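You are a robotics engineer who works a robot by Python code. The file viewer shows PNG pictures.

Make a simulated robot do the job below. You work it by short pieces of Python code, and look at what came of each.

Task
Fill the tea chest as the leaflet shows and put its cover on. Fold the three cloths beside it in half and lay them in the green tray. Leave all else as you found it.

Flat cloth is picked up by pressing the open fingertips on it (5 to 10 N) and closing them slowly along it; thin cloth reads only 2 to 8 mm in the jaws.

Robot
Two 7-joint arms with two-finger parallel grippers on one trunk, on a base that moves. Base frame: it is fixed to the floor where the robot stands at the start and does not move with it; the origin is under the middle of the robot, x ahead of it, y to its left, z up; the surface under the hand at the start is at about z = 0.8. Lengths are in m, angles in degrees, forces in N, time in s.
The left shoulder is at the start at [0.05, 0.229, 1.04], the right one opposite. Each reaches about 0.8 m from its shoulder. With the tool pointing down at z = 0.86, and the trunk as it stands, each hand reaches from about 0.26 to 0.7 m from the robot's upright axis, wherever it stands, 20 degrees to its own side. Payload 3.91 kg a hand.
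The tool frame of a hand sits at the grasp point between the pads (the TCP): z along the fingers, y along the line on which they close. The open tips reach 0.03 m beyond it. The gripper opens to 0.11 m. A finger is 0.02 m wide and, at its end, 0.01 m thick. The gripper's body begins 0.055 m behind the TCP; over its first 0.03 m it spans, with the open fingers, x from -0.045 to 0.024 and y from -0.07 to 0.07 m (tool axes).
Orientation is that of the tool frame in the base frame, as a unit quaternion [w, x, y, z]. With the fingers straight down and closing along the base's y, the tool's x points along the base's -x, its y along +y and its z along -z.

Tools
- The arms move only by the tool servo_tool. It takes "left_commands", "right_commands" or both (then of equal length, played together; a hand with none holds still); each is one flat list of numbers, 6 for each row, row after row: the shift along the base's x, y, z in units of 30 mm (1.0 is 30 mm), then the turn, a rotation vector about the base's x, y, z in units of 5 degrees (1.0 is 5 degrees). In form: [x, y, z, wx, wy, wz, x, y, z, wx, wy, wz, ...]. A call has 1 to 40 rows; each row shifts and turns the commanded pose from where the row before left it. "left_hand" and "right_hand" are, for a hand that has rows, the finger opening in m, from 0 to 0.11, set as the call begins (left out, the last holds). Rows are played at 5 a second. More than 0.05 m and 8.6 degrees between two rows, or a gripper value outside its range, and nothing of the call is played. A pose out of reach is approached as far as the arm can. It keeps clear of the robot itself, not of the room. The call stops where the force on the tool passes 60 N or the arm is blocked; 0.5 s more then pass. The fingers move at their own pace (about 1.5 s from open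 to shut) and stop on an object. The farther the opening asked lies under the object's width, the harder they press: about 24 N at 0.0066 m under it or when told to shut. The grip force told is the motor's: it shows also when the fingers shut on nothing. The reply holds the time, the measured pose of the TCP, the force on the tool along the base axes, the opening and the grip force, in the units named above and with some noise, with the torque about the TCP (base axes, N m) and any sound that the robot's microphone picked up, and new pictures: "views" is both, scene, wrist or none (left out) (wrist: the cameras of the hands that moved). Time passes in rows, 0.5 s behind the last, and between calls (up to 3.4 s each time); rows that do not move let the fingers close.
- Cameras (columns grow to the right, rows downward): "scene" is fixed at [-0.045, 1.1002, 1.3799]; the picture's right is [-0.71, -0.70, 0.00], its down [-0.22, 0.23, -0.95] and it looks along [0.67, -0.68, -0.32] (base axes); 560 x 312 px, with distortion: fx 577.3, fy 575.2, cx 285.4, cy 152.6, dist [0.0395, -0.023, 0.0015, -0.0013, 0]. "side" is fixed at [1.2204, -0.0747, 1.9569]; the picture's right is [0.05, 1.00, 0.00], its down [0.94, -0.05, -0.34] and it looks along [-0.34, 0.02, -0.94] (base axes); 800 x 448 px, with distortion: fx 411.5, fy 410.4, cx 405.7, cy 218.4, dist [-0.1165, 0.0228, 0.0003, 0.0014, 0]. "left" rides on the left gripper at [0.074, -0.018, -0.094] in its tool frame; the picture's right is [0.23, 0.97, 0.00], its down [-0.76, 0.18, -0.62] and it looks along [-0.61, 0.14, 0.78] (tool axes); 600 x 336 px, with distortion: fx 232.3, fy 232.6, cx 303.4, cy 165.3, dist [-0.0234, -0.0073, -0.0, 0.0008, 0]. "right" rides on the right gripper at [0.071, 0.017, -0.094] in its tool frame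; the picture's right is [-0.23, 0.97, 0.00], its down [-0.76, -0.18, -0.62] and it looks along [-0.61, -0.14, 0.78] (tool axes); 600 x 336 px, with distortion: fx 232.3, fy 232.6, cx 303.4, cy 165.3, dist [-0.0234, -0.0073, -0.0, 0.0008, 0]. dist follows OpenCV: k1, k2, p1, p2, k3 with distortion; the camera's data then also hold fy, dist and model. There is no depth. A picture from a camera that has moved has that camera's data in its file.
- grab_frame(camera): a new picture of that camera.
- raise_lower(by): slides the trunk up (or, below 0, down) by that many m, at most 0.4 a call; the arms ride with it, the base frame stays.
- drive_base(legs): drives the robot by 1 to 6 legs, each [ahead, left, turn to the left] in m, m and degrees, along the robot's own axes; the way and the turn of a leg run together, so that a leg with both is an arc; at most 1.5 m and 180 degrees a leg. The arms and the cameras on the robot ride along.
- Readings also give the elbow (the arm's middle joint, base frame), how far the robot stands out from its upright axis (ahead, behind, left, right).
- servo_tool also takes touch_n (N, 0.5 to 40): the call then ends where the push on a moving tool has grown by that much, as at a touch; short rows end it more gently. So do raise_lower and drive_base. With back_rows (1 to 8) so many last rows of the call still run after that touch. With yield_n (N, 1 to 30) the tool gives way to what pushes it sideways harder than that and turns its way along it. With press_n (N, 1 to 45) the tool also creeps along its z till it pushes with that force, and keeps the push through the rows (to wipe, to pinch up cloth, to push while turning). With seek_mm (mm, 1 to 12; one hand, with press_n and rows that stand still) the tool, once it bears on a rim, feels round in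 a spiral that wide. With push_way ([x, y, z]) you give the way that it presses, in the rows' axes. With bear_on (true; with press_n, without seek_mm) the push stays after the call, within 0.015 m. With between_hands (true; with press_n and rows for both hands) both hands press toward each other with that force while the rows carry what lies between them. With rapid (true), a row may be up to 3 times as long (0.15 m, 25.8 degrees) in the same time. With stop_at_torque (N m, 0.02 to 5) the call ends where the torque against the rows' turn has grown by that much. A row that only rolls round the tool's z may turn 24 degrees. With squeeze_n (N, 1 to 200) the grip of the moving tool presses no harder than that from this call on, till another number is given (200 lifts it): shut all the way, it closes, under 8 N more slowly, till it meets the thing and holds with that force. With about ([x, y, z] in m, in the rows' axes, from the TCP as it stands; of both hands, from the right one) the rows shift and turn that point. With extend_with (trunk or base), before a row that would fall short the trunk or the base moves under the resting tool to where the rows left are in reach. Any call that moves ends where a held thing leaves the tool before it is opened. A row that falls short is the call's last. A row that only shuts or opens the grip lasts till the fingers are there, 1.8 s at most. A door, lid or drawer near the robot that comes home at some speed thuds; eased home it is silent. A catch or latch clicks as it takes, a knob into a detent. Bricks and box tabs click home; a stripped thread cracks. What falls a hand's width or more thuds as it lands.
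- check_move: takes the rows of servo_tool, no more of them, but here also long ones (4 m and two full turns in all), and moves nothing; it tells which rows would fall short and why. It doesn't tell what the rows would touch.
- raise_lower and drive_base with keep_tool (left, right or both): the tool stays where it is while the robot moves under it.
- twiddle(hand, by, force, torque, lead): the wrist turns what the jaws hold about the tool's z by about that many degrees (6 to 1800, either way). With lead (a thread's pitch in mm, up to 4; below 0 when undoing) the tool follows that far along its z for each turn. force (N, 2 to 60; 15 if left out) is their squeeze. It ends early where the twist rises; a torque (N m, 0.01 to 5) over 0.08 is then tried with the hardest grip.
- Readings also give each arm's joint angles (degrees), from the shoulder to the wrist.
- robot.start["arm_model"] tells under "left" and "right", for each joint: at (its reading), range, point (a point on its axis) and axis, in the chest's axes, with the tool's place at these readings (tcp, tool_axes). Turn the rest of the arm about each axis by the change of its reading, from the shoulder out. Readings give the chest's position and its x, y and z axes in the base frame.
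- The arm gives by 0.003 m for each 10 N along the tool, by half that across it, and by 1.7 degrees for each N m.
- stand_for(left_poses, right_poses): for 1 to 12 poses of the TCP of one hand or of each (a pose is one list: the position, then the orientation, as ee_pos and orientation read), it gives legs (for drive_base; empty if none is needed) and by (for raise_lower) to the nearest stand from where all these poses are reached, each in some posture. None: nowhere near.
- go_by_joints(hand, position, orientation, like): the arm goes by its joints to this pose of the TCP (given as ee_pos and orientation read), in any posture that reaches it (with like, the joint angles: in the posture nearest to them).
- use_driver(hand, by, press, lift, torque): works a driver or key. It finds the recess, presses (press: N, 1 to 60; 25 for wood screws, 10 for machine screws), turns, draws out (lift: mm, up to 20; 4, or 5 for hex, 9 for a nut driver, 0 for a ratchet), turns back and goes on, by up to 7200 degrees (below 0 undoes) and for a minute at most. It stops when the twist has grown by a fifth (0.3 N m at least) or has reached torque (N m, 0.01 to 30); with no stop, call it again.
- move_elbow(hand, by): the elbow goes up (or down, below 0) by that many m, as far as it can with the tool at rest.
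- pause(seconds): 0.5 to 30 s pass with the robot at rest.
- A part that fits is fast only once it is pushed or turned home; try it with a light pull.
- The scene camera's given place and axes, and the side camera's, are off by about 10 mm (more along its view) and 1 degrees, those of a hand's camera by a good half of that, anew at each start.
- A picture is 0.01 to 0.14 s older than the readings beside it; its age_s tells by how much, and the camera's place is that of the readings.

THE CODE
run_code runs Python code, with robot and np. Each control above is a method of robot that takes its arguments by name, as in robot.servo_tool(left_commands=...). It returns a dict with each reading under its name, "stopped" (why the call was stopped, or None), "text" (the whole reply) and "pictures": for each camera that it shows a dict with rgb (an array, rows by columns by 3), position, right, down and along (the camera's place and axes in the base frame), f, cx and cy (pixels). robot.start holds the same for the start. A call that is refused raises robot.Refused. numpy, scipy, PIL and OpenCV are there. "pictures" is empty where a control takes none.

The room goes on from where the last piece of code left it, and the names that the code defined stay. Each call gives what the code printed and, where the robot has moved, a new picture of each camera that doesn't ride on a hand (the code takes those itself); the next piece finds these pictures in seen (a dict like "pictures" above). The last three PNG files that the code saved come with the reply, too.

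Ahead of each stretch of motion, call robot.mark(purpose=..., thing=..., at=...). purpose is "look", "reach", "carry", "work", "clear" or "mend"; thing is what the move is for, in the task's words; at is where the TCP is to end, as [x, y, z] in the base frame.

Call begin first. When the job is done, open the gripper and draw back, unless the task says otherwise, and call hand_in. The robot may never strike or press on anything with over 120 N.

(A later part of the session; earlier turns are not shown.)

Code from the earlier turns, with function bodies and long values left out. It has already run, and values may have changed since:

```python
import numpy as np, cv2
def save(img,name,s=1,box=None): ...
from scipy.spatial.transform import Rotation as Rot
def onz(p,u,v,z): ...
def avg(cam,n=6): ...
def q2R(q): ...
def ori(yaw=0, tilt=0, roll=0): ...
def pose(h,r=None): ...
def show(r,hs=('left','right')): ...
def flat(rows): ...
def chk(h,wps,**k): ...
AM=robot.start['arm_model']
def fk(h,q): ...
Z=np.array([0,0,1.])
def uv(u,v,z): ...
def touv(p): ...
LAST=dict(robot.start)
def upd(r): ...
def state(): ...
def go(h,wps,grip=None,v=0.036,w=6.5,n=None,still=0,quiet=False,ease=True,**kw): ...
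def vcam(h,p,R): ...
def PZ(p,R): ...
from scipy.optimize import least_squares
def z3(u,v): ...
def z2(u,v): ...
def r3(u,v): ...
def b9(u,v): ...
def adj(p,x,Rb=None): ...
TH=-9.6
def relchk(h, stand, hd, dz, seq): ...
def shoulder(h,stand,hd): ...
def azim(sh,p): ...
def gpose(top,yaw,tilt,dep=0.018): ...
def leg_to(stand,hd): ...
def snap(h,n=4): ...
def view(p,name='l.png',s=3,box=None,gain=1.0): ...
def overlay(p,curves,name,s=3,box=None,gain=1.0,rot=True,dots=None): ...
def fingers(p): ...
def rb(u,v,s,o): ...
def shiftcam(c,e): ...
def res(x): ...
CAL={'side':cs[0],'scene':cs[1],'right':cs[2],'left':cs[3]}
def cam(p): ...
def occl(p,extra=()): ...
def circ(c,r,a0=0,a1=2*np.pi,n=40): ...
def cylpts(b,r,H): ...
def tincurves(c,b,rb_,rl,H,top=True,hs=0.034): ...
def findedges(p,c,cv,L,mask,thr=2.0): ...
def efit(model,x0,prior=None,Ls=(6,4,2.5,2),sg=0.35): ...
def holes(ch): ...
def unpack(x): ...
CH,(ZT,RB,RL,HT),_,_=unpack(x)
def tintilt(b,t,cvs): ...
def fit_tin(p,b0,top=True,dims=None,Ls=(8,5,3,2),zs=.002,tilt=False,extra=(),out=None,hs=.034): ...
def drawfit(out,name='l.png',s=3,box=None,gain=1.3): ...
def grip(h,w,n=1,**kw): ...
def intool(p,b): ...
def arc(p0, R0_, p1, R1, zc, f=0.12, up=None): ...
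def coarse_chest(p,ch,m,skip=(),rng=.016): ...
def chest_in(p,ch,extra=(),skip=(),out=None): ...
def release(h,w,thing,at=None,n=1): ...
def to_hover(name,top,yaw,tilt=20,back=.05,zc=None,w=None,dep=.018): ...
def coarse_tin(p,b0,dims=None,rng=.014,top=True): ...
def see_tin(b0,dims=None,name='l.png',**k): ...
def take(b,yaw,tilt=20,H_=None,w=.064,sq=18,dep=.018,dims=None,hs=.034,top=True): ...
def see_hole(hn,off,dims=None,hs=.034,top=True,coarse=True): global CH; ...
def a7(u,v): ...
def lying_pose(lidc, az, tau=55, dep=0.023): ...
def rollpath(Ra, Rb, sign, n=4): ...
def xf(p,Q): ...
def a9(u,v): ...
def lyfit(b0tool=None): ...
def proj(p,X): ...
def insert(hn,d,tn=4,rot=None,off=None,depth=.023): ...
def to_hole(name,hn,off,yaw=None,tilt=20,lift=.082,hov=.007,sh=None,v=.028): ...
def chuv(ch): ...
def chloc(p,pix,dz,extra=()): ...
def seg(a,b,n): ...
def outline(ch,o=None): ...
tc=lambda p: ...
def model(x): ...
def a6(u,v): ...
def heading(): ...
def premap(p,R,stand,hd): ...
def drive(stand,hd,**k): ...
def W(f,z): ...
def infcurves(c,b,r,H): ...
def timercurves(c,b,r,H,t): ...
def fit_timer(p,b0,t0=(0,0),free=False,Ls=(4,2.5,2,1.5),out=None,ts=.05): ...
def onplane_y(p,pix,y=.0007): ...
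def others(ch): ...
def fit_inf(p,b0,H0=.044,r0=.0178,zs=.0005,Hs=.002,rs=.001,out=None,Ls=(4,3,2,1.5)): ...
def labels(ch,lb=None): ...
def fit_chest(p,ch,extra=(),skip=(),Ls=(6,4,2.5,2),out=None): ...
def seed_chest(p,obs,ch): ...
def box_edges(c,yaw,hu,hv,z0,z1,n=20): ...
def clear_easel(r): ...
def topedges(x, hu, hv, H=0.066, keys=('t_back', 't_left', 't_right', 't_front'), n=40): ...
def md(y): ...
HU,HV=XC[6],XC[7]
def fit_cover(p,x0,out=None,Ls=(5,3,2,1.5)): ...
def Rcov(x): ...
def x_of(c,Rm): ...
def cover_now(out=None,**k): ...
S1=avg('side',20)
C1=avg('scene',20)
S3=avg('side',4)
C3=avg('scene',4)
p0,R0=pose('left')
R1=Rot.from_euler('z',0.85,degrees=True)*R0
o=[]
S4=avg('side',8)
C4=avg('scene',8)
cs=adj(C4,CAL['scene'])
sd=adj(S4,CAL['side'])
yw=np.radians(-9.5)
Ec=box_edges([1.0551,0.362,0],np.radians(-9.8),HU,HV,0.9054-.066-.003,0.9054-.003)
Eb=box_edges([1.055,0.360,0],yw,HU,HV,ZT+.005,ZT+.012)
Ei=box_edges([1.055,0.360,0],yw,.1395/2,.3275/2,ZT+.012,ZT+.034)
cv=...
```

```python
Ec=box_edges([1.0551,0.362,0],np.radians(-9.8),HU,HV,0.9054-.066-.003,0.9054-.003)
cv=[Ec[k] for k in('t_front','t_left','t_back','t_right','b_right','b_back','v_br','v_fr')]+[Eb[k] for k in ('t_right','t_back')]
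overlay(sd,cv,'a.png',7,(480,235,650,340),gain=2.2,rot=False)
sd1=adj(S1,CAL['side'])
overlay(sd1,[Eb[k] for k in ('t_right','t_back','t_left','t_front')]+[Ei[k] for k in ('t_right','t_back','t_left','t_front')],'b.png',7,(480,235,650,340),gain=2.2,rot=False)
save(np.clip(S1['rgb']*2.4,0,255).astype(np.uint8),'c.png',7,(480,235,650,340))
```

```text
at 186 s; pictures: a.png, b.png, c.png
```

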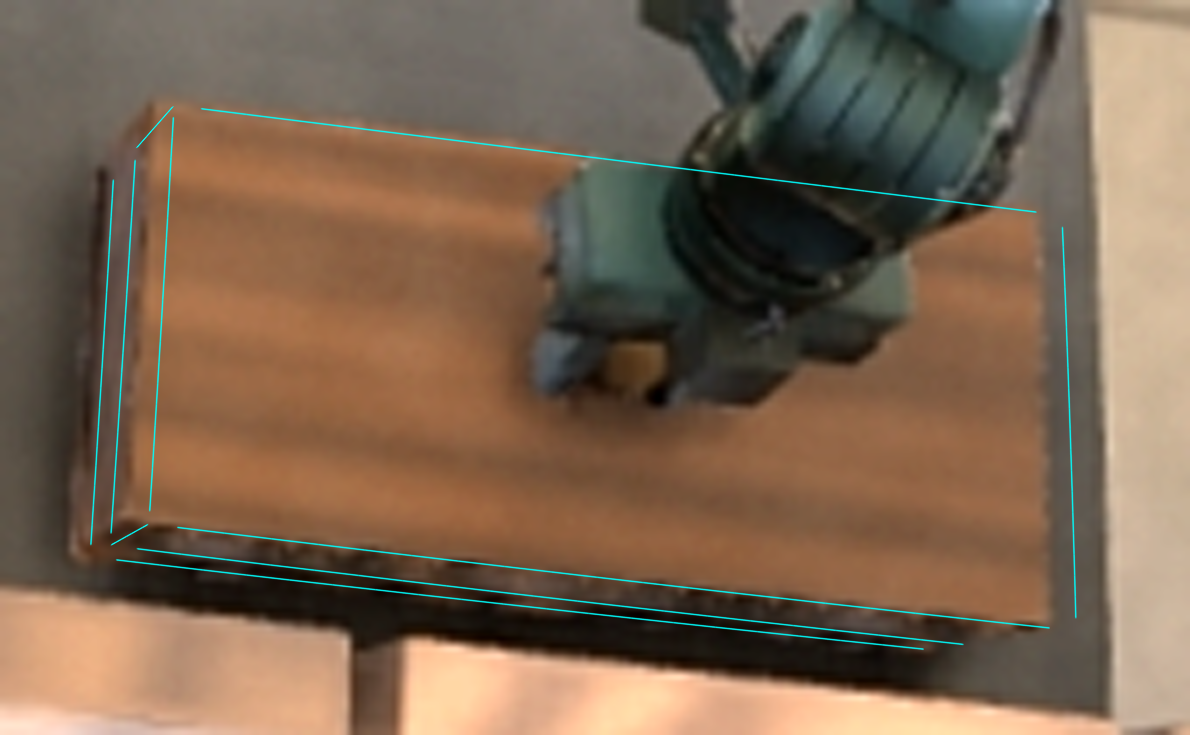

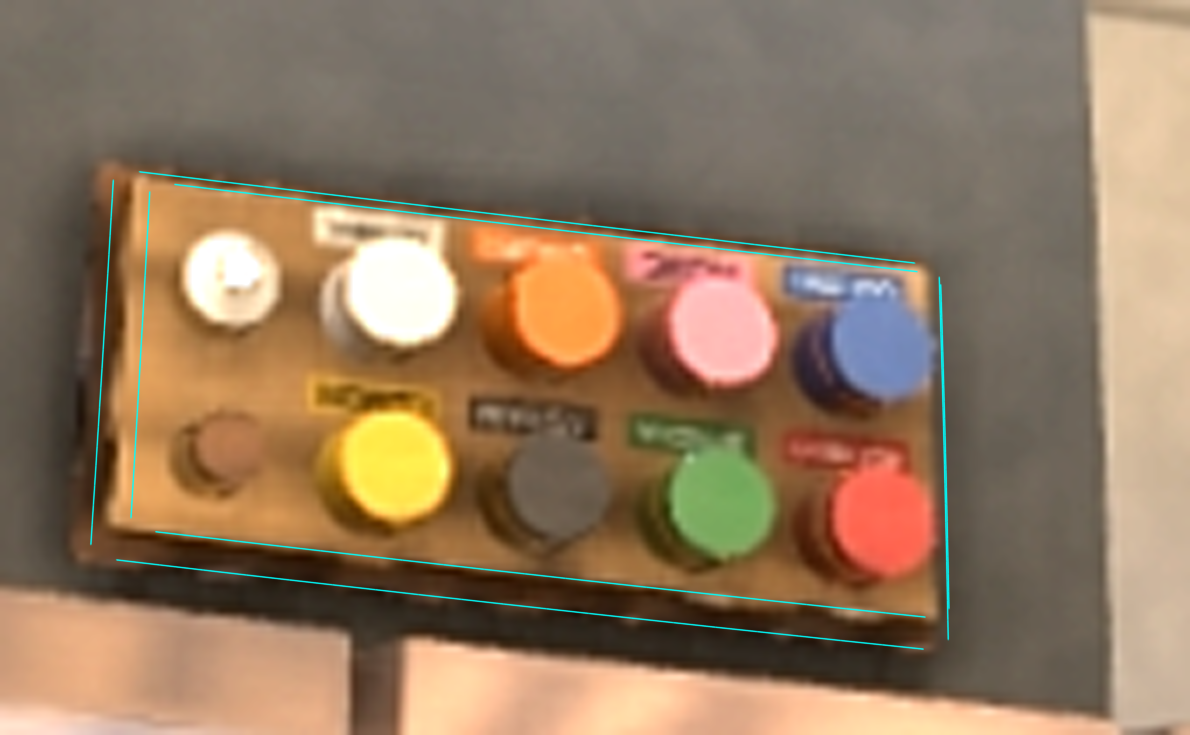

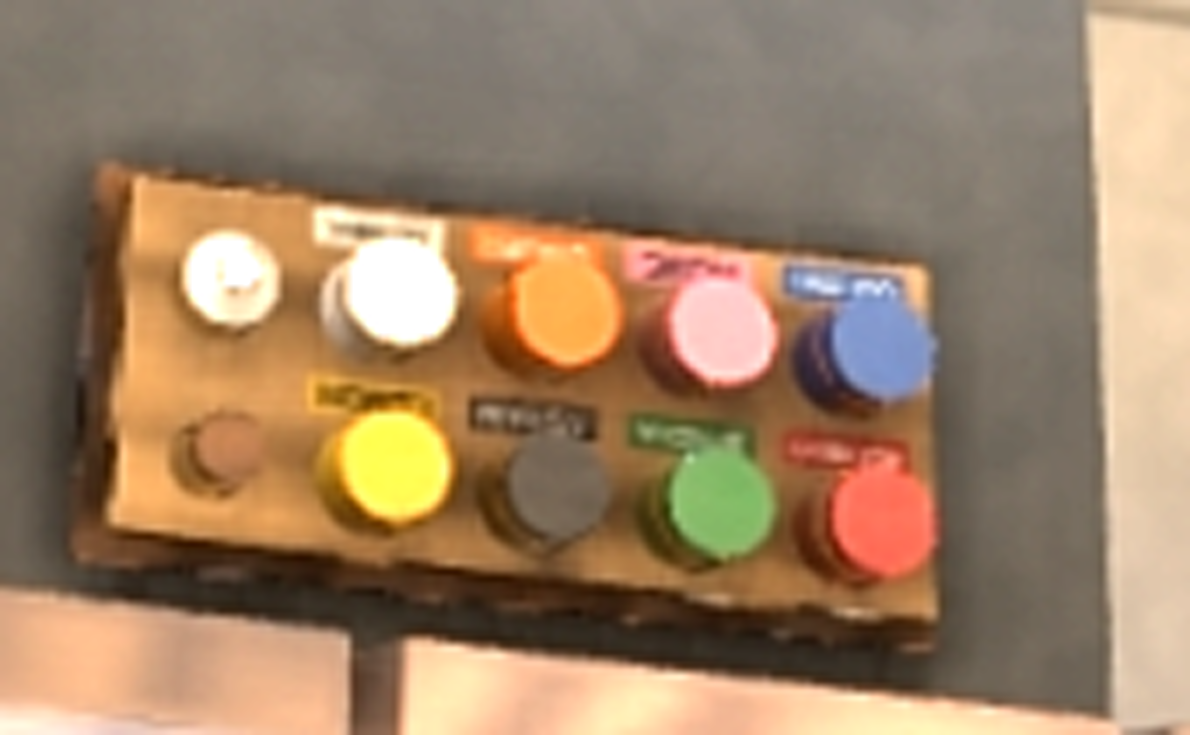

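```python
cs1=adj(C1,CAL['scene'])
def mk(pic,polys):
    m=np.zeros(pic['rgb'].shape[:2],np.uint8)
    for (x0,y0,x1,y1) in polys: m[y0:y1,x0:x1]=1
    return m
mS4=mk(S4,[(556,230,650,265),(556,250,612,295)]); mC4=mk(C4,[(165,130,200,172)])
def tilt_edges(c,yaw,hu,hv,z0,z1,tx=0,ty=0,n=30):
    E=box_edges(c,yaw,hu,hv,z0,z1,n);R=Rot.from_rotvec([tx,ty,0]);c=np.array([c[0],c[1],z1])
    return {k:c+R.apply(e-c) for k,e in E.items()}
def md_cover(x,S=None,C=None):
    S=S or S4;C=C or C4
    E=tilt_edges(x[:3],x[3],x[6],x[7],x[2]-x[8],x[2],x[4],x[5])
    return [(S,sd,E[k],mS4) for k in('t_front','t_left','t_right','t_back')]+[(C,cs,E[k],mC4) for k in('t_front','t_left','t_right','t_back','b_front','b_left','v_fl','v_fr','v_bl')]
x0=np.r_[1.053,0.352,0.900,np.radians(-9.8),0,0,HU,HV,.066]
xc,F,s_=efit(md_cover,x0,lambda x:np.r_[(x[6:8]-[HU,HV])/.0007,(x[8]-.066)/.002,x[4:6]/.01],Ls=(3,2,1.5,1.2))
print('cover',xc[:3],np.degrees(xc[3:6]),xc[6:],[int(f[2].sum()) for f in F],np.median(abs(s_.fun))*.35)
M=md_cover(xc)
overlay(sd,[m[2] for m in M[:4]],'a.png',7,(480,235,650,340),gain=2.2,rot=False,dots=np.vstack([f[0][f[2]] for f in F[:4]]))
overlay(cs,[m[2] for m in M[4:]],'b.png',7,(90,130,280,250),gain=2.2,rot=False,dots=np.vstack([f[0][f[2]] for f in F[4:]]))
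mS1=mk(S1,[(608,276,620,293),(608,301,620,318)])
mC1=mk(C1,[(114,180,245,205)])
def md_ins(x):
    E=tilt_edges(x[:3],x[3],x[4],x[5],x[2]-x[6],x[2])
    return [(S1,sd1,E[k],mS1) for k in('t_front','t_left','t_right','t_back')]+[(C1,cs1,E[k],None) for k in('t_front','t_left','b_front','v_fl','v_fr','v_bl')]+[(C1,cs1,E['t_right'][:11],None)]
x0=np.r_[1.053,0.353,0.828,np.radians(-9.5),.1395/2,.3275/2,.019]
xi,F,s_=efit(md_ins,x0,lambda x:np.r_[(x[4:6]-x0[4:6])/.001,(x[6]-.019)/.002],Ls=(2.5,2,1.5,1.2))
print('insert',xi[:3],np.degrees(xi[3]),xi[4:],[int(f[2].sum()) for f in F],np.median(abs(s_.fun))*.35)
M=md_ins(xi)
overlay(cs1,[m[2] for m in M[4:]],'c.png',7,(90,130,280,250),gain=2.2,rot=False,dots=np.vstack([f[0][f[2]] for f in F[4:]]))
d=xc[:3]-xi[:3];print('rel uv',Rot.from_euler('z',9.6,degrees=True).apply(d))
```

```text
cover [1.052  0.3544 0.9006] [-9.7102 -0.2305  0.7659] [0.08   0.174  0.0708] [13, 30, 30, 30, 23, 30, 29, 17, 30, 29, 8, 8, 7] 0.16216575197218525
insert [1.0539 0.3544 0.8275] -9.525055971409877 [0.0702 0.1647 0.0201] [30, 9, 25, 29, 28, 30, 27, 7, 8, 7, 11] 0.1333532763095381
rel uv [-0.0018 -0.0003  0.0731]
at 186 s; pictures: a.png, b.png, c.png
```

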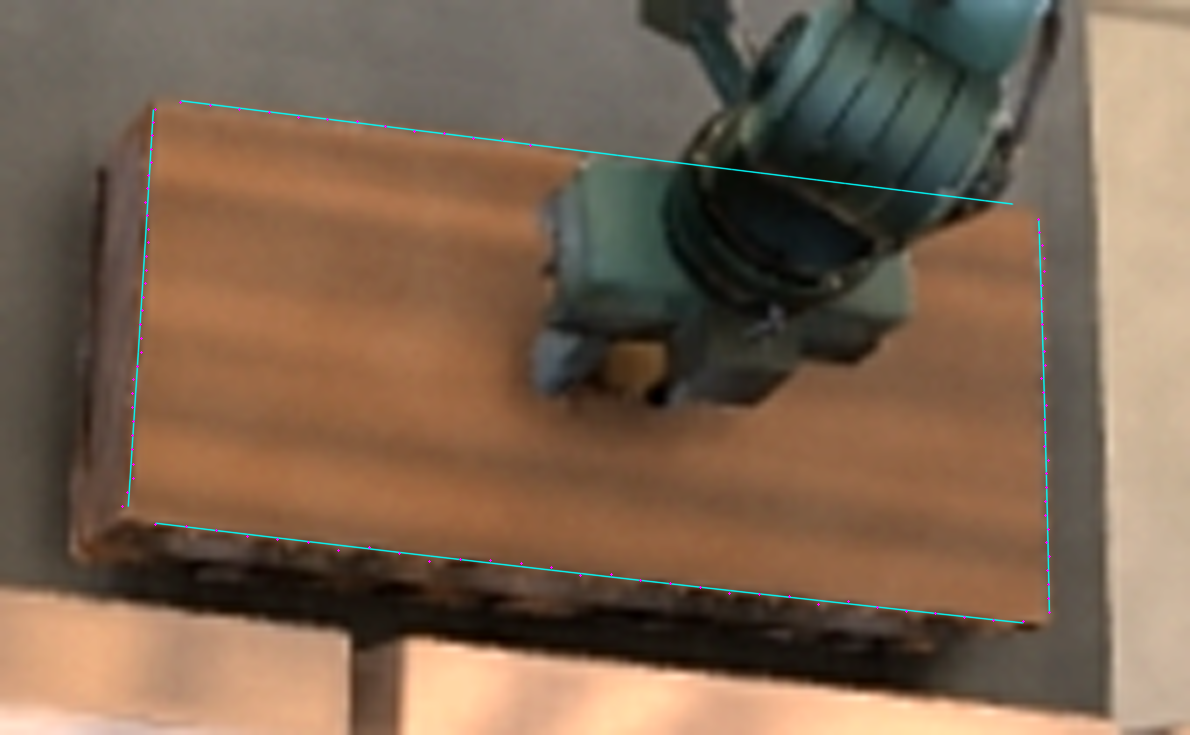

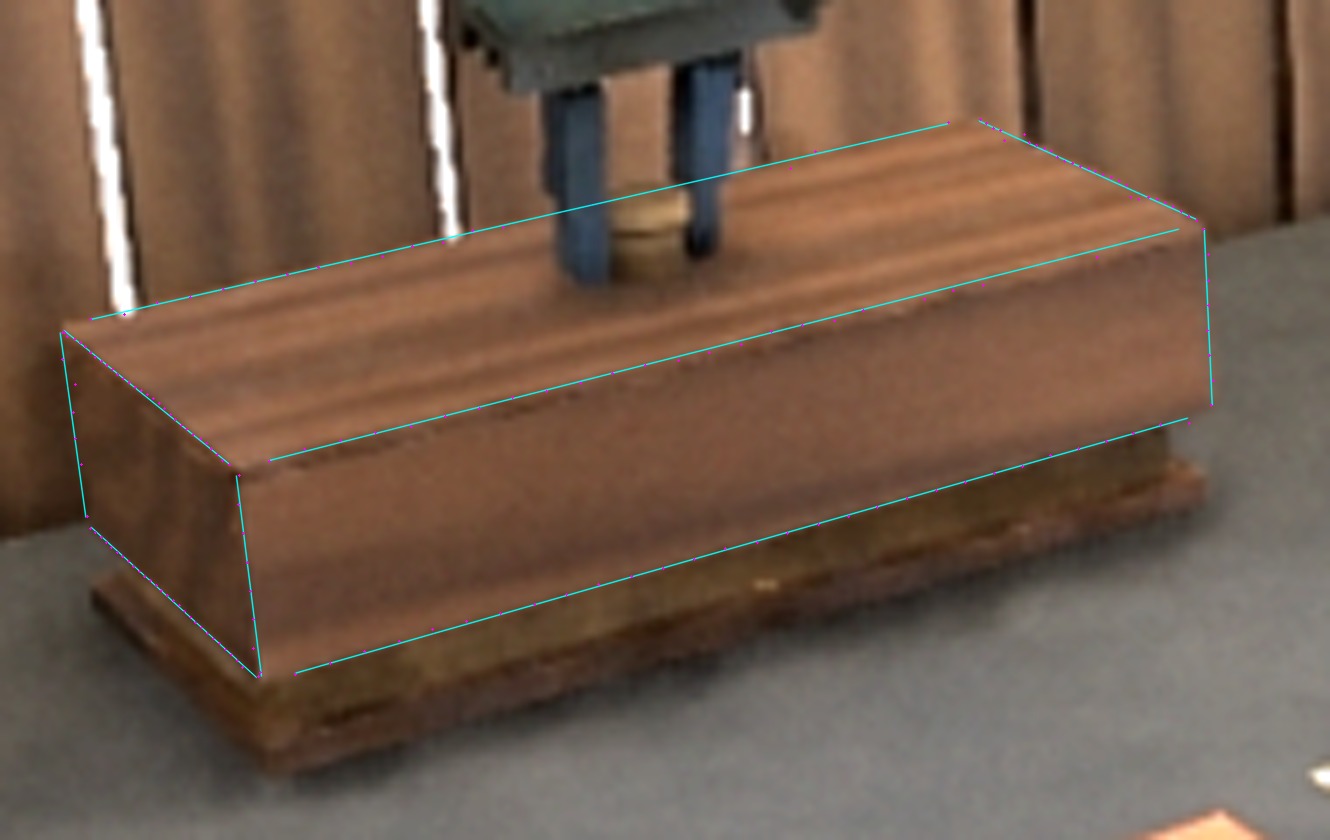

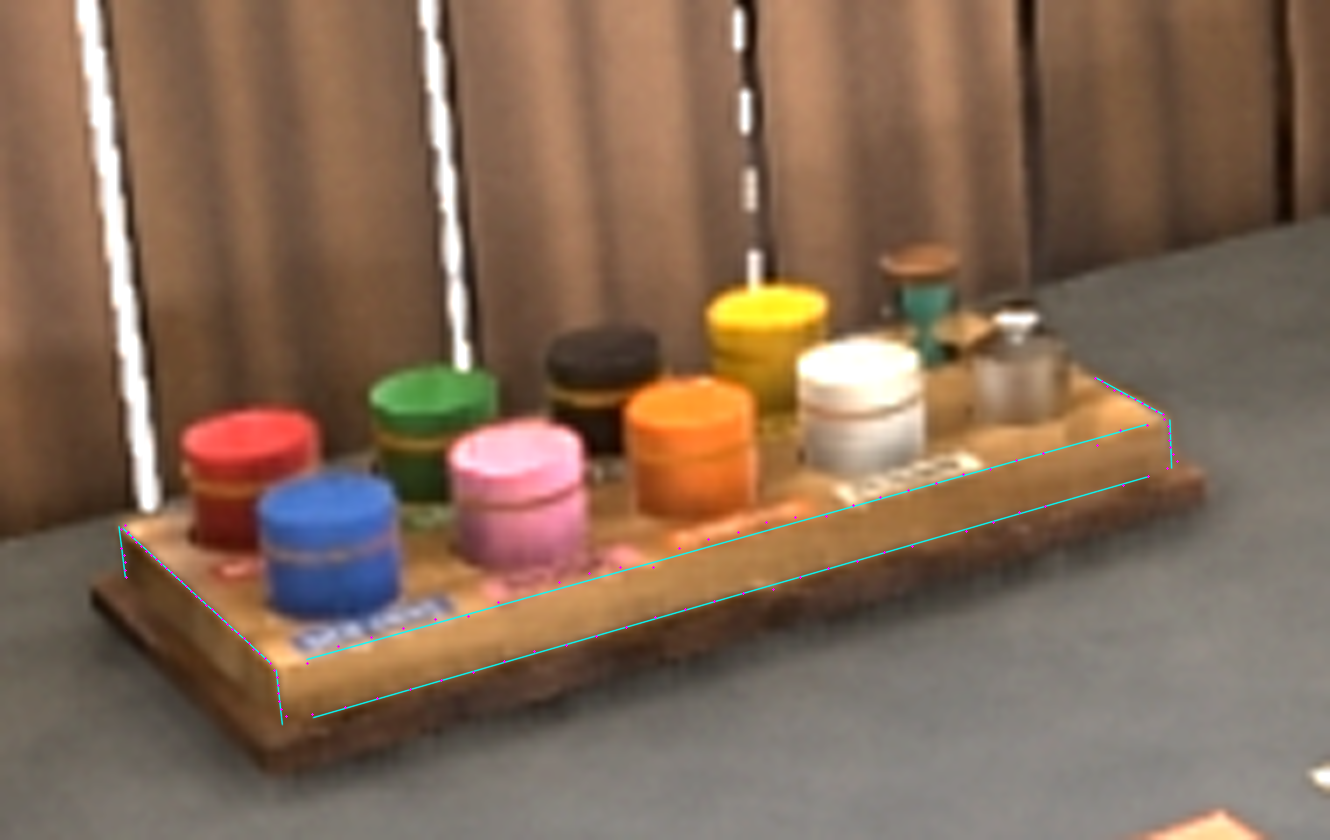

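```python
p0,R0=pose('left')
R1=Rot.from_euler('z',0.2,degrees=True)*R0
d=Rot.from_euler('z',-9.6,degrees=True).apply([0.0021,0.0003,0])
r=go('left',[(p0+d+[0,0,-0.001],R1),(p0+d+[0,0,-0.029],R1)],v=0.003,touch_n=5,ease=False)
r2=upd(robot.pause(seconds=0.5)); show(r2,('left',))
C5=avg('scene',6); save(np.clip(C5['rgb']*2.6,0,255).astype(np.uint8),'b.png',7,(90,130,280,250))
```

```text
t 188.8 stopped stopped in row 11 (left hand): the force on the tool changed by as much as was asked; the commanded pose now lies on the row's line, as far along as the tool got base [0.2703, 0.3717, -77.7] chest [0.271, 0.3698, 1.2094]
  left [1.0551, 0.361, 0.9197] yaw/roll/tilt [-0.  0. -0.] F [-0.1, -0.6, -2.3] T [0.11, 0.02, 0.03] w 0.0312 g 23.8 elb [0.787, 0.4911, 1.255] q [52.6, 107.9, -93.3, 70.3, 110.6, -47.9, 26.7]
  > left joints allow a turn about the tool's z of: [200.0, -150.0]
  > stopped in row 11 (left hand): the force on the tool changed by as much as was asked; the commanded pose now lies on the row's line, as far along as the tool got
t 189.4 stopped None base [0.2703, 0.3717, -77.7] chest [0.2712, 0.3699, 1.2094]
  left [1.0551, 0.361, 0.9197] yaw/roll/tilt [-0.  0. -0.] F [-0.1, -0.2, -2.8] T [0.06, 0.03, 0.03] w 0.0312 g 24.3 elb [0.787, 0.4911, 1.255] q [52.6, 107.9, -93.3, 70.3, 110.6, -47.9, 26.7]
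at 189 s; pictures: scene, side, b.png
```

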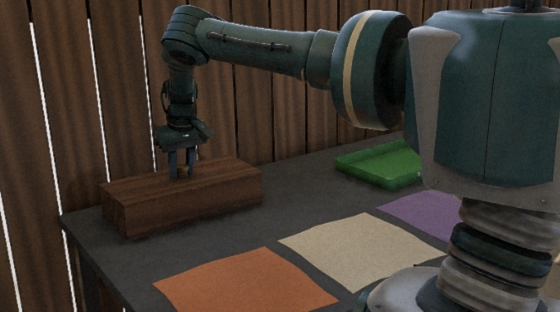

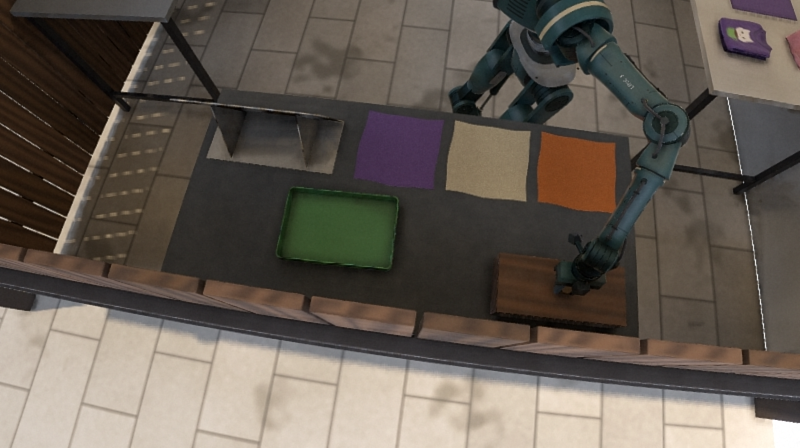

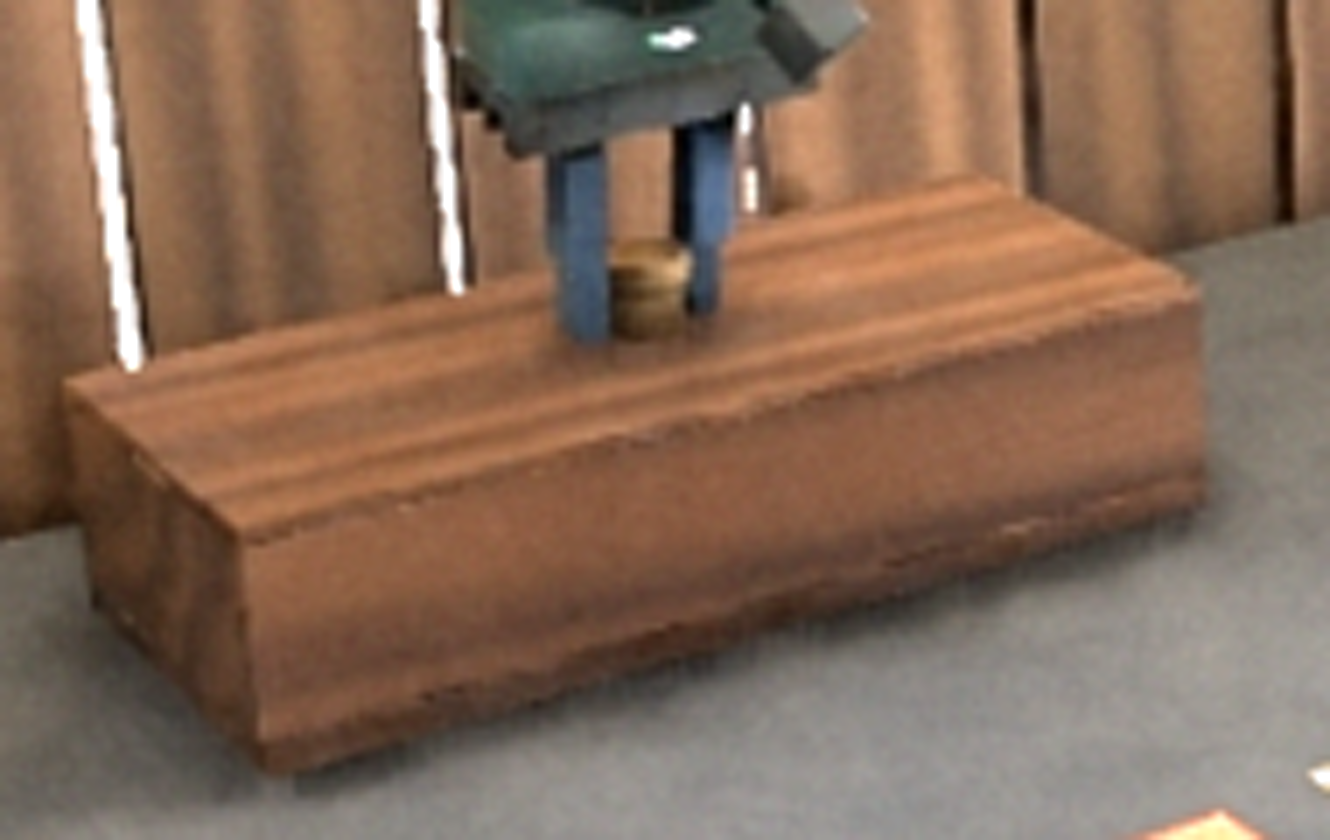

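```python
p0,R0=pose('left')
robot.mark(purpose='work',thing='cover of the tea chest',at=list(p0+[0,0,-0.003]))
r=go('left',[(p0+[0,0,-0.0045],R0)],v=0.0012,touch_n=10,ease=False,still=2)
print(r['text'][-700:])
C5=avg('scene',6); save(np.clip(C5['rgb']*2.6,0,255).astype(np.uint8),'b.png',7,(90,130,280,250))
print(robot.start['text'])
import json; print(json.dumps(robot.start['arm_model'],default=lambda o:np.round(o,4).tolist()))
```

```text
t 190.7 stopped None base [0.2703, 0.3717, -77.7] chest [0.2702, 0.3699, 1.2097]
  left [1.055, 0.3609, 0.9197] yaw/roll/tilt [-0.1 -0.   0.2] F [1.5, 1.2, 5.5] T [0.11, 0.04, -0.02] w 0.0312 g 23.4 elb [0.787, 0.4911, 1.255] q [52.6, 107.8, -93.4, 70.2, 110.6, -47.7, 26.7]
  > left joints allow a turn about the tool's z of: [200.0, -150.0]
7]
left_elbow: [0.787, 0.4911, 1.255]
right_ee_pos: [-0.0569, -0.073, 1.23]
right_orientation: [0.231, 0.65, 0.691, -0.216]
right_force: [-0.3, -0.3, 0.2]
right_mean force: [-0.32, -0.34, 0.15]
right_wrist_torque: [0.05, -0.04, 0.03]
right_width: 0.11
right_finger_force: 0.1
right_joint angles: [118.2, 93.4, -78.1, 125.8, -91.8, 95.2, -141.0]
right_elbow: [-0.2472, 0.2099, 1.214]
left joints allow a turn about the tool's z of: [200.0, -150.0]
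trunk travel left (down, up): [-0.43, 0.073]
robot x, y, heading: [0.2703, 0.3717, -77.7]
stands out: [0.4, 0.3, 0.8, 0.6]
chest position: [0.2702, 0.3699, 1.2097]
chest axes: [[0.2079, -0.9781, 0.0003], [0.9781, 0.2079, 0.0006], [-0.0006, 0.0002, 1.0]]
clock: 0.0
left_ee_pos: [0.3703, 0.3267, 1.0151]
left_orientation: [-0.003, 0.0, 1.0, -0.004]
left_force: [0.0, 0.0, 0.0]
left_wrist_torque: [0.0, 0.0, 0.0]
left_width: 0.11
left_finger_force: 0.1
left_joint angles: [147.3, 66.4, -126.2, 111.9, 116.1, -98.8, 40.6]
left_elbow: [0.1349, 0.5069, 1.15]
right_ee_pos: [0.4866, 0.0022, 0.9735]
right_orientation: [0.001, 0.001, 1.0, 0.0]
right_force: [0.0, 0.0, 0.0]
right_wrist_torque: [0.0, 0.0, 0.0]
right_width: 0.11
right_finger_force: 0.1
right_joint angles: [104.1, 9.6, -87.4, 74.8, -77.9, 98.3, -113.6]
right_elbow: [0.3491, -0.2609, 1.116]
trunk travel left (down, up): [-0.26, 0.243]
robot x, y, heading: [-0.0001, 0.0009, 0.2]
stands out: [0.53, 0.3, 0.58, 0.32]
chest position: [-0.0001, -0.0, 1.0399]
chest axes: [[1.0, 0.0, 0.0], [0.0, 1.0, 0.0], [0.0, 0.0, 1.0]]
{"left": {"at": [147.28, 66.41, -126.23, 111.94, 116.08, -98.76, 40.62], "range": [[-66.0, 170.0], [-23.0, 147.0], [-147.0, 147.0], [2.0, 144.0], [-164.0, 164.0], [-115.0, 115.0], [-172.0, 172.0]], "point": [[0.05, 0.1646, 0.0], [0.05, 0.229, 0.0], [0.0701, 0.3142, 0.0313], [0.135, 0.5066, 0.1104], [0.2178, 0.4596, 0.1338], [0.371, 0.3287, 0.1653], [0.3708, 0.3282, 0.1103]], "axis": [[0.0, -1.0, 0.0], [-0.8413, 0.0, 0.5406], [-0.2164, -0.9164, -0.3367], [0.3858, 0.2366, -0.8917], [-0.7511, 0.6419, -0.1547], [-0.6508, -0.7592, 0.01], [0.0047, 0.0091, 0.9999]], "slides": [false, false, false, false, false, false, false], "tcp": [0.3701, 0.3269, -0.0246], "tool_axes": [[-1.0, -0.0001, 0.0047], [-0.0002, 1.0, -0.0091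], [-0.0047, -0.0091, -0.9999]]}, "right": {"at": [104.07, 9.63, -87.4, 74.77, -77.94, 98.29, -113.62], "range": [[-66.0, 170.0], [-23.0, 147.0], [-147.0, 147.0], [2.0, 144.0], [-164.0, 164.0], [-115.0, 115.0], [-172.0, 172.0]], "point": [[0.05, -0.1646, 0.0], [0.05, -0.229, 0.0], [0.1389, -0.2446, 0.0223], [0.3495, -0.2611, 0.076], [0.4053, -0.1825, 0.0941], [0.4863, 0.0024, 0.1235], [0.4864, 0.0023, 0.0685]], "axis": [[0.0, -1.0, 0.0], [0.2431, 0.0, -0.97], [0.9563, -0.1672, 0.2397], [-0.2502, -0.0447, 0.9672], [0.397, 0.9064, 0.1446], [-0.9158, 0.4015, -0.0023], [0.0023, -0.0006, -1.0]], "slides": [false, false, false, false, false, false, false], "tcp": [0.4867, 0.0022, -0.0665], "tool_axes": [[-1.0, 0.0009, -0.0023], [0.0009, 1.0, -0.0006], [0.0023, -0.0006, -1.0]]}}
at 191 s; pictures: scene, side, b.png
```

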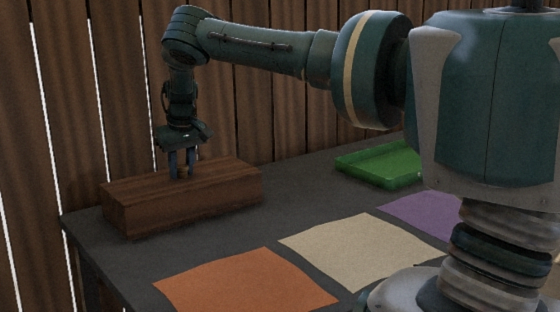

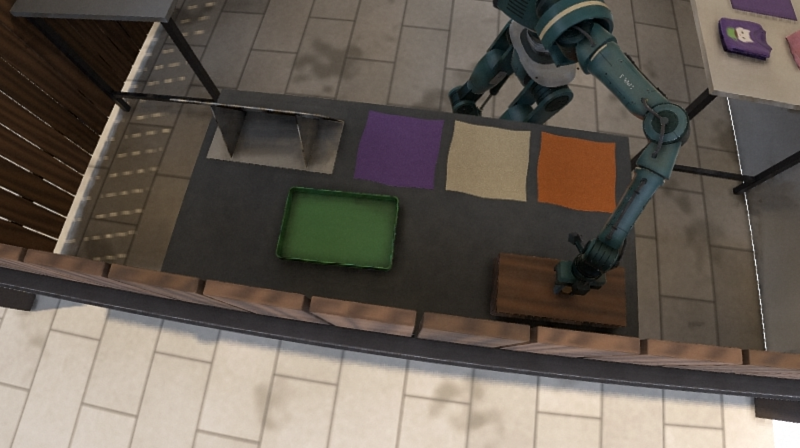

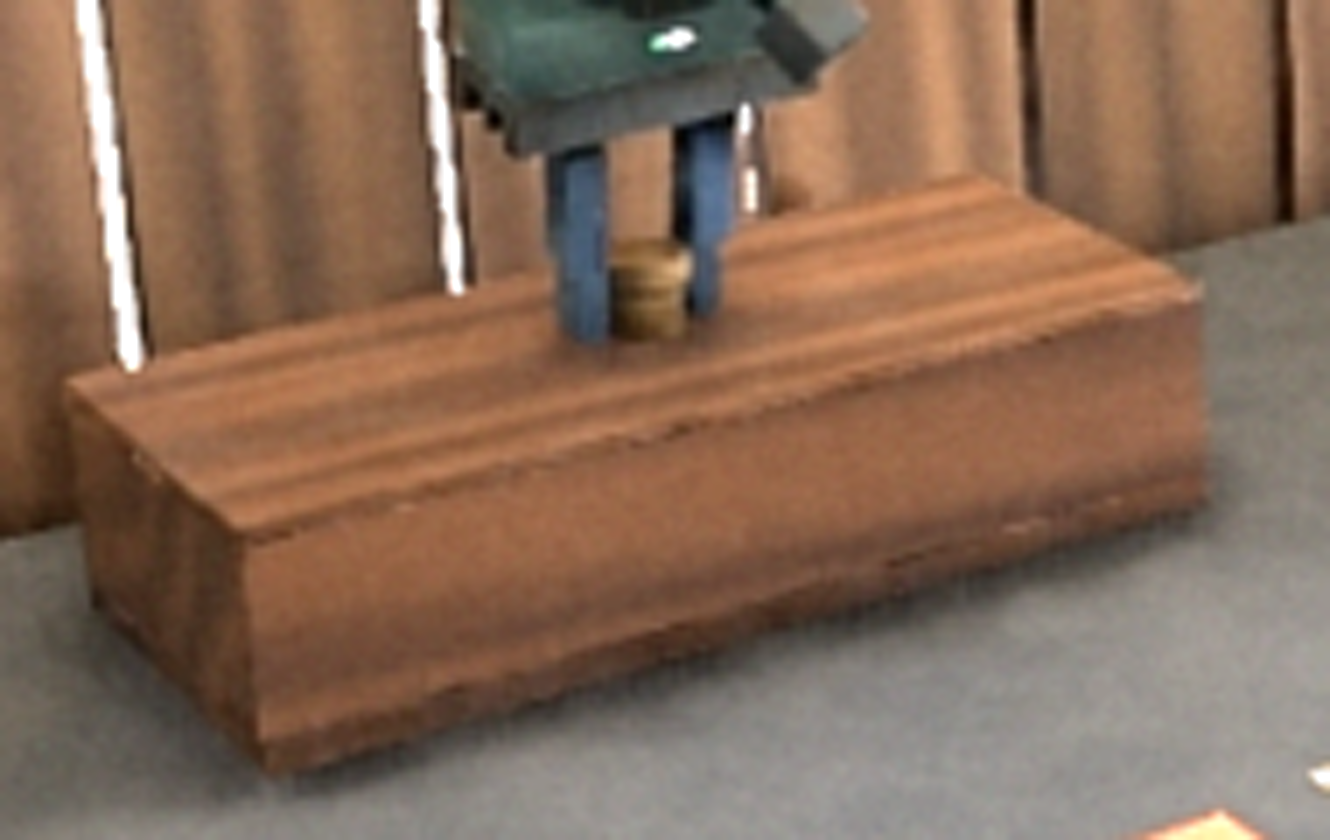

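```python
R0=q2R([0,0,1,0])
def swivel(h,pts):
    s,e,w=pts[1],pts[3],pts[5];a=(w-s)/np.linalg.norm(w-s);up=Z-a*a[2];up/=np.linalg.norm(up)
    out=np.cross(up,a)*(1 if h=='left' else -1);o=e-s
    return np.degrees(np.arctan2(o@up,o@out))
QS={'left':np.array([100,30,-110,80,90,-80,80.]),'right':np.array([104,20,-87,75,-78,90,-100.])}
def ik(h,p,R,stand,hd,zc,sw,q0=None):
    Rz=Rot.from_euler('z',hd,degrees=True);o=np.array([stand[0],stand[1],zc])
    pl=Rz.inv().apply(np.array(p)-o);Rl=Rz.inv()*R
    def rs(q):
        t,Rm,pts=fk(h,q)
        return np.r_[(t-pl)*100,(Rot.from_matrix(Rm)*Rl.inv()).as_rotvec()*20,(swivel(h,pts)-sw)*.02]
    rg=np.array(AM[h]['range']);best=None
    for q in ([q0] if q0 is not None else [np.r_[QS[h][:6],a] for a in(-120,0,120)]):
        s=least_squares(rs,np.clip(q,rg[:,0]+1,rg[:,1]-1),bounds=(rg[:,0],rg[:,1]))
        if best is None or s.cost<best.cost-1e-6: best=s
    t,Rm,pts=fk(h,best.x)
    return best.x,Rz.apply(pts)+o,np.linalg.norm(t-pl),swivel(h,pts)
EB=np.array([uv(0.50+(0.643-0.50)*a,v,0.797+(1.063-0.797)*a) for a in np.linspace(0,1,15) for v in np.linspace(-0.585,-0.163,43)])
def segd(P,a,b):
    t=np.clip((P-a)@(b-a)/((b-a)@(b-a)),0,1);return np.linalg.norm(P-a-np.outer(t,b-a),axis=1).min()
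def clear_easel(pts,tcp): return min(segd(EB,pts[1],pts[3]),segd(EB,pts[3],pts[5]),segd(EB,pts[5],tcp))
def oriC(yaw,fw=0): return Rot.from_rotvec(np.radians(-fw)*(uv(0,1,0)-uv(0,0,0)))*ori(TH+yaw)
print('swivel now',swivel('left',fk('left',LAST['left_joint angles'])[2]),swivel('right',fk('right',LAST['right_joint angles'])[2]),'start',swivel('left',fk('left',AM['left']['at'])[2]),swivel('right',fk('right',AM['right']['at'])[2]))
for zc in (1.21,1.28):
  for nm,(ut,zt,fw) in dict(start=(.965,.90,32),end=(.85,.808,12),sweep=(.815,.825,3)).items():
    for h,vv,yaw in (('right',-.18,-90),('right',-.18,90),('left',0.0,-90)):
        R=oriC(yaw,fw);p=uv(ut,vv,zt)-R.apply([0,0,.03]);o=[]
        for sw in (20,45,75):
            q,pts,e,s=ik(h,p,R,uv(.265,-.07,0),TH,zc,sw);o.append((round(s),round(clear_easel(pts,p),3),round(e,4)))
        print(zc,nm,h,yaw,'d',round(np.linalg.norm(pts[5]-pts[1]),3),o,np.round(q))
```

```text
swivel now 39.25268128565731 -23.556001578051454 start 6.400085688326007 4.470811604367707
1.21 start right -90 d 0.56 [(20, np.float64(0.105), np.float64(0.0)), (45, np.float64(0.131), np.float64(0.0)), (56, np.float64(0.138), np.float64(0.0))] [ 100.    2. -147.   55.  -74.   31.  -35.]
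1.21 start right 90 d 0.56 [(20, np.float64(0.105), np.float64(0.0)), (45, np.float64(0.131), np.float64(0.0)), (56, np.float64(0.138), np.float64(0.0))] [ 100.    2. -147.   55.  -74.   31.  145.]
1.21 start left -90 d 0.57 [(20, np.float64(0.258), np.float64(0.0)), (45, np.float64(0.256), np.float64(0.0)), (57, np.float64(0.253), np.float64(0.0))] [  98.   -3. -147.   50.  109.  -33.  -34.]
1.21 end right -90 d 0.537 [(20, np.float64(0.063), np.float64(0.0)), (45, np.float64(0.089), np.float64(0.0)), (54, np.float64(0.094), np.float64(0.0))] [  96.    4. -147.   65.  -64.   37.  -40.]
1.21 end right 90 d 0.537 [(20, np.float64(0.063), np.float64(0.0)), (45, np.float64(0.089), np.float64(0.0)), (54, np.float64(0.094), np.float64(0.0))] [  96.    4. -147.   65.  -64.   37.  140.]
1.21 end left -90 d 0.547 [(20, np.float64(0.232), np.float64(0.0)), (45, np.float64(0.23), np.float64(0.0)), (55, np.float64(0.228), np.float64(0.0))] [  95.   -1. -147.   60.  119.  -38.  -39.]
1.21 sweep right -90 d 0.529 [(20, np.float64(0.076), np.float64(0.0)), (45, np.float64(0.102), np.float64(0.0)), (55, np.float64(0.107), np.float64(0.0))] [  99.    5. -147.   68.  -53.   44.  -47.]
1.21 sweep right 90 d 0.529 [(20, np.float64(0.076), np.float64(0.0)), (45, np.float64(0.102), np.float64(0.0)), (55, np.float64(0.107), np.float64(0.0))] [  99.    5. -147.   68.  -53.   44.  133.]
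1.21 sweep left -90 d 0.54 [(20, np.float64(0.229), np.float64(0.0)), (45, np.float64(0.229), np.float64(0.0)), (56, np.float64(0.227), np.float64(0.0))] [  98.   -1. -147.   63.  130.  -45.  -46.]
1.28 start right -90 d 0.58 [(20, np.float64(0.119), np.float64(0.0)), (45, np.float64(0.138), np.float64(0.0)), (55, np.float64(0.143), np.float64(0.0))] [  89.   -0. -147.   44.  -76.   28.  -35.]
1.28 start right 90 d 0.58 [(20, np.float64(0.119), np.float64(0.0)), (45, np.float64(0.138), np.float64(0.0)), (55, np.float64(0.143), np.float64(0.0))] [  89.   -0. -147.   45.  -76.   28.  145.]
1.28 start left -90 d 0.589 [(20, np.float64(0.254), np.float64(0.0)), (45, np.float64(0.252), np.float64(0.0)), (54, np.float64(0.251), np.float64(0.0))] [  86.   -6. -147.   38.  107.  -31.  -36.]
1.28 end right -90 d 0.565 [(20, np.float64(0.072), np.float64(0.0)), (45, np.float64(0.091), np.float64(0.0)), (53, np.float64(0.095), np.float64(0.0))] [  84.    2. -147.   52.  -64.   35.  -43.]
1.28 end right 90 d 0.565 [(20, np.float64(0.072), np.float64(0.0)), (45, np.float64(0.091), np.float64(0.0)), (53, np.float64(0.095), np.float64(0.0))] [  84.    2. -147.   52.  -64.   35.  137.]
1.28 end left -90 d 0.575 [(20, np.float64(0.23), np.float64(0.0)), (45, np.float64(0.227), np.float64(0.0)), (52, np.float64(0.226), np.float64(0.0))] [  82.   -4. -147.   47.  118.  -37.  -42.]
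1.28 sweep right -90 d 0.555 [(20, np.float64(0.086), np.float64(0.0)), (45, np.float64(0.106), np.float64(0.0)), (53, np.float64(0.11), np.float64(0.0))] [  88.    3. -147.   57.  -55.   41.  -49.]
1.28 sweep right 90 d 0.555 [(20, np.float64(0.086), np.float64(0.0)), (45, np.float64(0.106), np.float64(0.0)), (53, np.float64(0.11), np.float64(0.0))] [  88.    3. -147.   57.  -55.   41.  131.]
1.28 sweep left -90 d 0.565 [(20, np.float64(0.229), np.float64(0.0)), (45, np.float64(0.228), np.float64(0.0)), (53, np.float64(0.226), np.float64(0.0))] [  87.   -3. -147.   52.  128.  -43.  -48.]
at 191 s; pictures: none, as the robot has not moved
```

```python
S5=avg('side',8); sd=adj(S5,CAL['side'])
save(np.clip(S5['rgb']*1.8,0,255).astype(np.uint8),'a.png',5,(420,0,700,190))
for px in [(449,97),(456,110),(470,113),(570,100),(560,85)]:
    for z in (0.05,0.4): 
        P=onz(sd,px,z) ; print(px,z,np.round(Rot.from_euler('z',-heading(),degrees=True).apply(P-np.array(LAST['chest position'])*[1,1,0]),3),end=' ')
    print()
for zc in (1.21,1.28):
  for v0 in (-.07,0.03):
    h='right';R=oriC(-90);p=uv(.573,-.063,.825);o=[]
    for sw in (0,20,45):
        q,pts,e,s=ik(h,p,R,uv(.265,v0,0),TH,zc,sw);o.append((round(s),round(float(clear_easel(pts,p)),3),np.round(touv(pts[3]),2)))
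    print(zc,v0,o,np.round(q))
for zc in (1.21,1.28):
  for ut,zt,fw in [(.96,.90,28),(.92,.86,18),(.88,.825,8),(.85,.81,3),(.85,.81,0),(.82,.82,-4)]:
    R=oriC(-90,fw);p=uv(ut,-.19,zt)-R.apply([0,0,.03]);o=[]
    for sw in (0,20,35,50):
        q,pts,e,s=ik('right',p,R,uv(.265,-.07,0),TH,zc,sw,q0=QS['right']);o.append(round(float(clear_easel(pts,p)),3))
    print(zc,ut,zt,fw,'d',round(np.linalg.norm(pts[5]-pts[1]),3),o)
```

```text
Traceback (most recent call last):
  File "code90", line 5, in <module>
    P=onz(sd,px,z) ; print(px,z,np.round(Rot.from_euler('z',-heading(),degrees=True).apply(P-np.array(LAST['chest position'])*[1,1,0]),3),end=' ')
TypeError: onz() missing 1 required positional argument: 'z'
at 191 s; pictures: a.png
```

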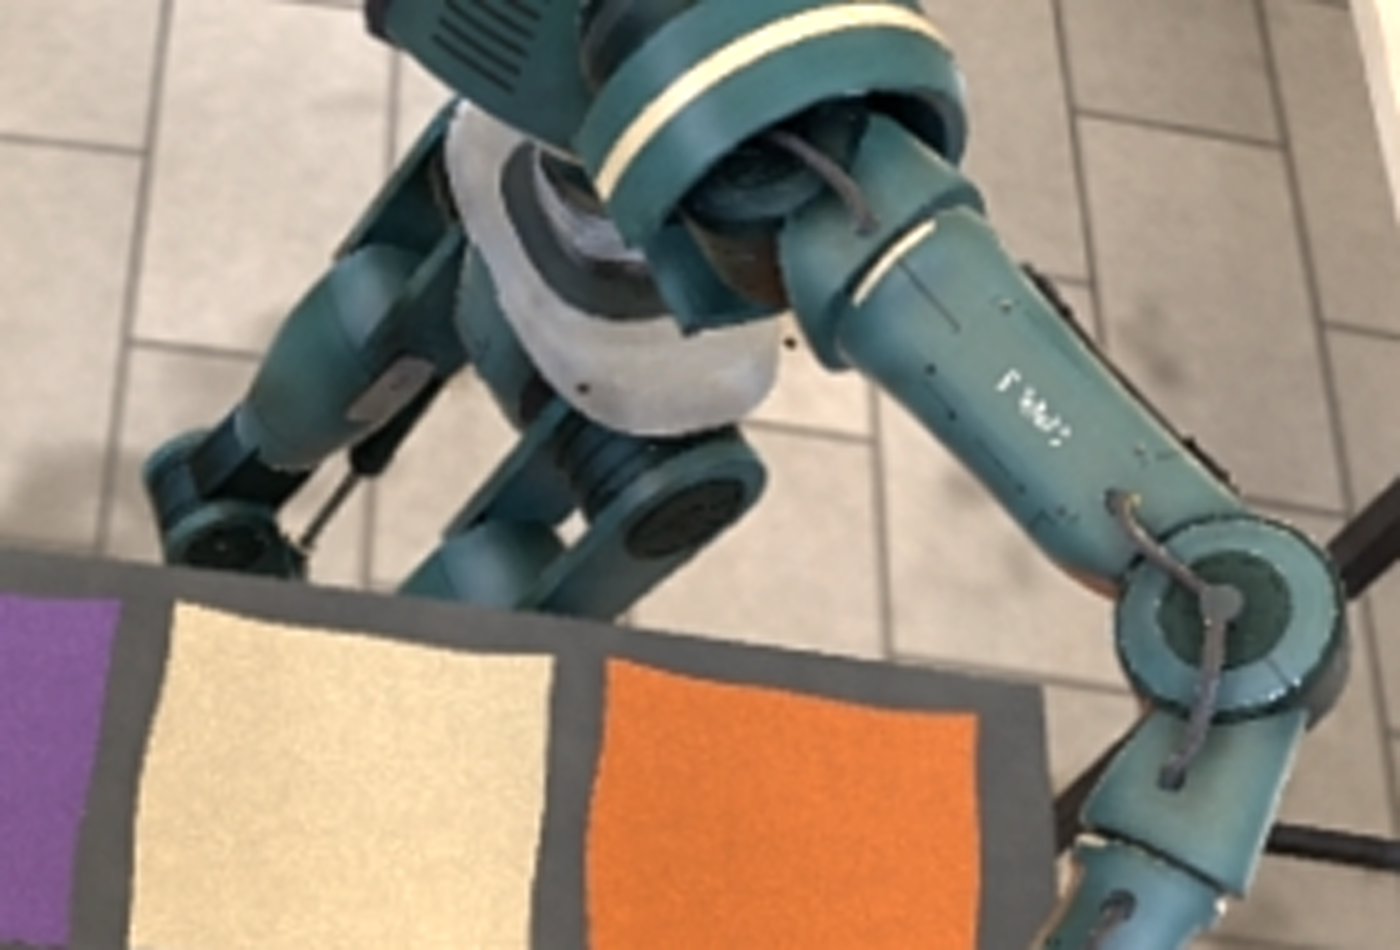

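```python
for px in [(449,94),(455,112),(475,114),(573,95),(575,66),(545,86)]:
    for z in (0.05,0.35,0.8): 
        P=onz(sd,px[0],px[1],z) ; print(px,z,np.round(Rot.from_euler('z',-heading(),degrees=True).apply(P-np.array(LAST['chest position'])*[1,1,0]),3),end=' ')
    print()
for zc in (1.21,1.28):
  for v0 in (-.07,0.03):
    h='right';R=oriC(-90);p=uv(.573,-.063,.825);o=[]
    for sw in (0,20,45):
        q,pts,e,s=ik(h,p,R,uv(.265,v0,0),TH,zc,sw);o.append((round(s),round(float(clear_easel(pts,p)),3),np.round(touv(pts[3]),2)))
    print(zc,v0,o,np.round(q))
for zc in (1.21,1.28):
  for ut,zt,fw in [(.96,.90,28),(.92,.86,18),(.88,.825,8),(.85,.81,3),(.85,.81,0),(.82,.82,-4)]:
    R=oriC(-90,fw);p=uv(ut,-.19,zt)-R.apply([0,0,.03]);o=[]
    for sw in (0,20,35,50):
        q,pts,e,s=ik('right',p,R,uv(.265,-.07,0),TH,zc,sw,q0=QS['right']);o.append(round(float(clear_easel(pts,p)),3))
    print(zc,ut,zt,fw,'d',round(np.linalg.norm(pts[5]-pts[1]),3),o)
```

```text
(449, 94) 0.05 [ 0.04 -0.47  0.05] (449, 94) 0.35 [ 0.133 -0.264  0.35 ] (449, 94) 0.8 [0.274 0.047 0.8  ] 
(455, 112) 0.05 [ 0.042 -0.348  0.05 ] (455, 112) 0.35 [ 0.135 -0.16   0.35 ] (455, 112) 0.8 [0.275 0.121 0.8  ] 
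(475, 114) 0.05 [-0.061 -0.31   0.05 ] (475, 114) 0.35 [ 0.049 -0.128  0.35 ] (475, 114) 0.8 [0.213 0.144 0.8  ] 
(573, 95) 0.05 [-0.651 -0.306  0.05 ] (573, 95) 0.35 [-0.448 -0.125  0.35 ] (573, 95) 0.8 [-0.144  0.146  0.8  ] 
(575, 66) 0.05 [-0.749 -0.498  0.05 ] (575, 66) 0.35 [-0.53  -0.287  0.35 ] (575, 66) 0.8 [-0.203  0.03   0.8  ] 
(545, 86) 0.05 [-0.514 -0.4    0.05 ] (545, 86) 0.35 [-0.332 -0.204  0.35 ] (545, 86) 0.8 [-0.061  0.089  0.8  ] 
1.21 -0.07 [(0, 0.045, array([ 0.6 , -0.35,  1.11])), (20, 0.052, array([ 0.62, -0.31,  1.18])), (45, 0.074, array([ 0.62, -0.24,  1.25]))] [ 101.   -8. -140.  106.  -93.   38.   20.]
1.21 0.03 [(0, 0.056, array([ 0.57, -0.35,  1.11])), (20, 0.058, array([ 0.6 , -0.31,  1.18])), (45, 0.075, array([ 0.62, -0.24,  1.25]))] [ 101.    9. -145.  118. -108.   38.   21.]
1.28 -0.07 [(0, 0.055, array([ 0.59, -0.33,  1.14])), (20, 0.06, array([ 0.62, -0.3 ,  1.2 ])), (45, 0.08, array([ 0.62, -0.23,  1.26]))] [  90.  -11. -146.   96.  -98.   35.   22.]
1.28 0.03 [(0, 0.064, array([ 0.56, -0.33,  1.14])), (20, 0.065, array([ 0.6, -0.3,  1.2])), (43, 0.077, array([ 0.62, -0.23,  1.26]))] [  89.    8. -147.  107. -116.   37.   23.]
1.21 0.96 0.9 28 d 0.565 [0.079, 0.11, 0.127, 0.139]
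1.21 0.92 0.86 18 d 0.566 [0.064, 0.093, 0.111, 0.123]
1.21 0.88 0.825 8 d 0.57 [0.048, 0.076, 0.093, 0.105]
1.21 0.85 0.81 3 d 0.564 [0.038, 0.068, 0.085, 0.098]
1.21 0.85 0.81 0 d 0.575 [0.04, 0.067, 0.083, 0.095]
1.21 0.82 0.82 -4 d 0.558 [0.044, 0.075, 0.092, 0.105]
1.28 0.96 0.9 28 d 0.583 [0.103, 0.124, 0.137, 0.146]
1.28 0.92 0.86 18 d 0.587 [0.087, 0.106, 0.118, 0.127]
1.28 0.88 0.825 8 d 0.595 [0.07, 0.086, 0.096, 0.104]
1.28 0.85 0.81 3 d 0.59 [0.059, 0.077, 0.088, 0.096]
1.28 0.85 0.81 0 d 0.601 [0.061, 0.075, 0.083, 0.09]
1.28 0.82 0.82 -4 d 0.584 [0.065, 0.085, 0.097, 0.106]
at 191 s; pictures: none, as the robot has not moved
```

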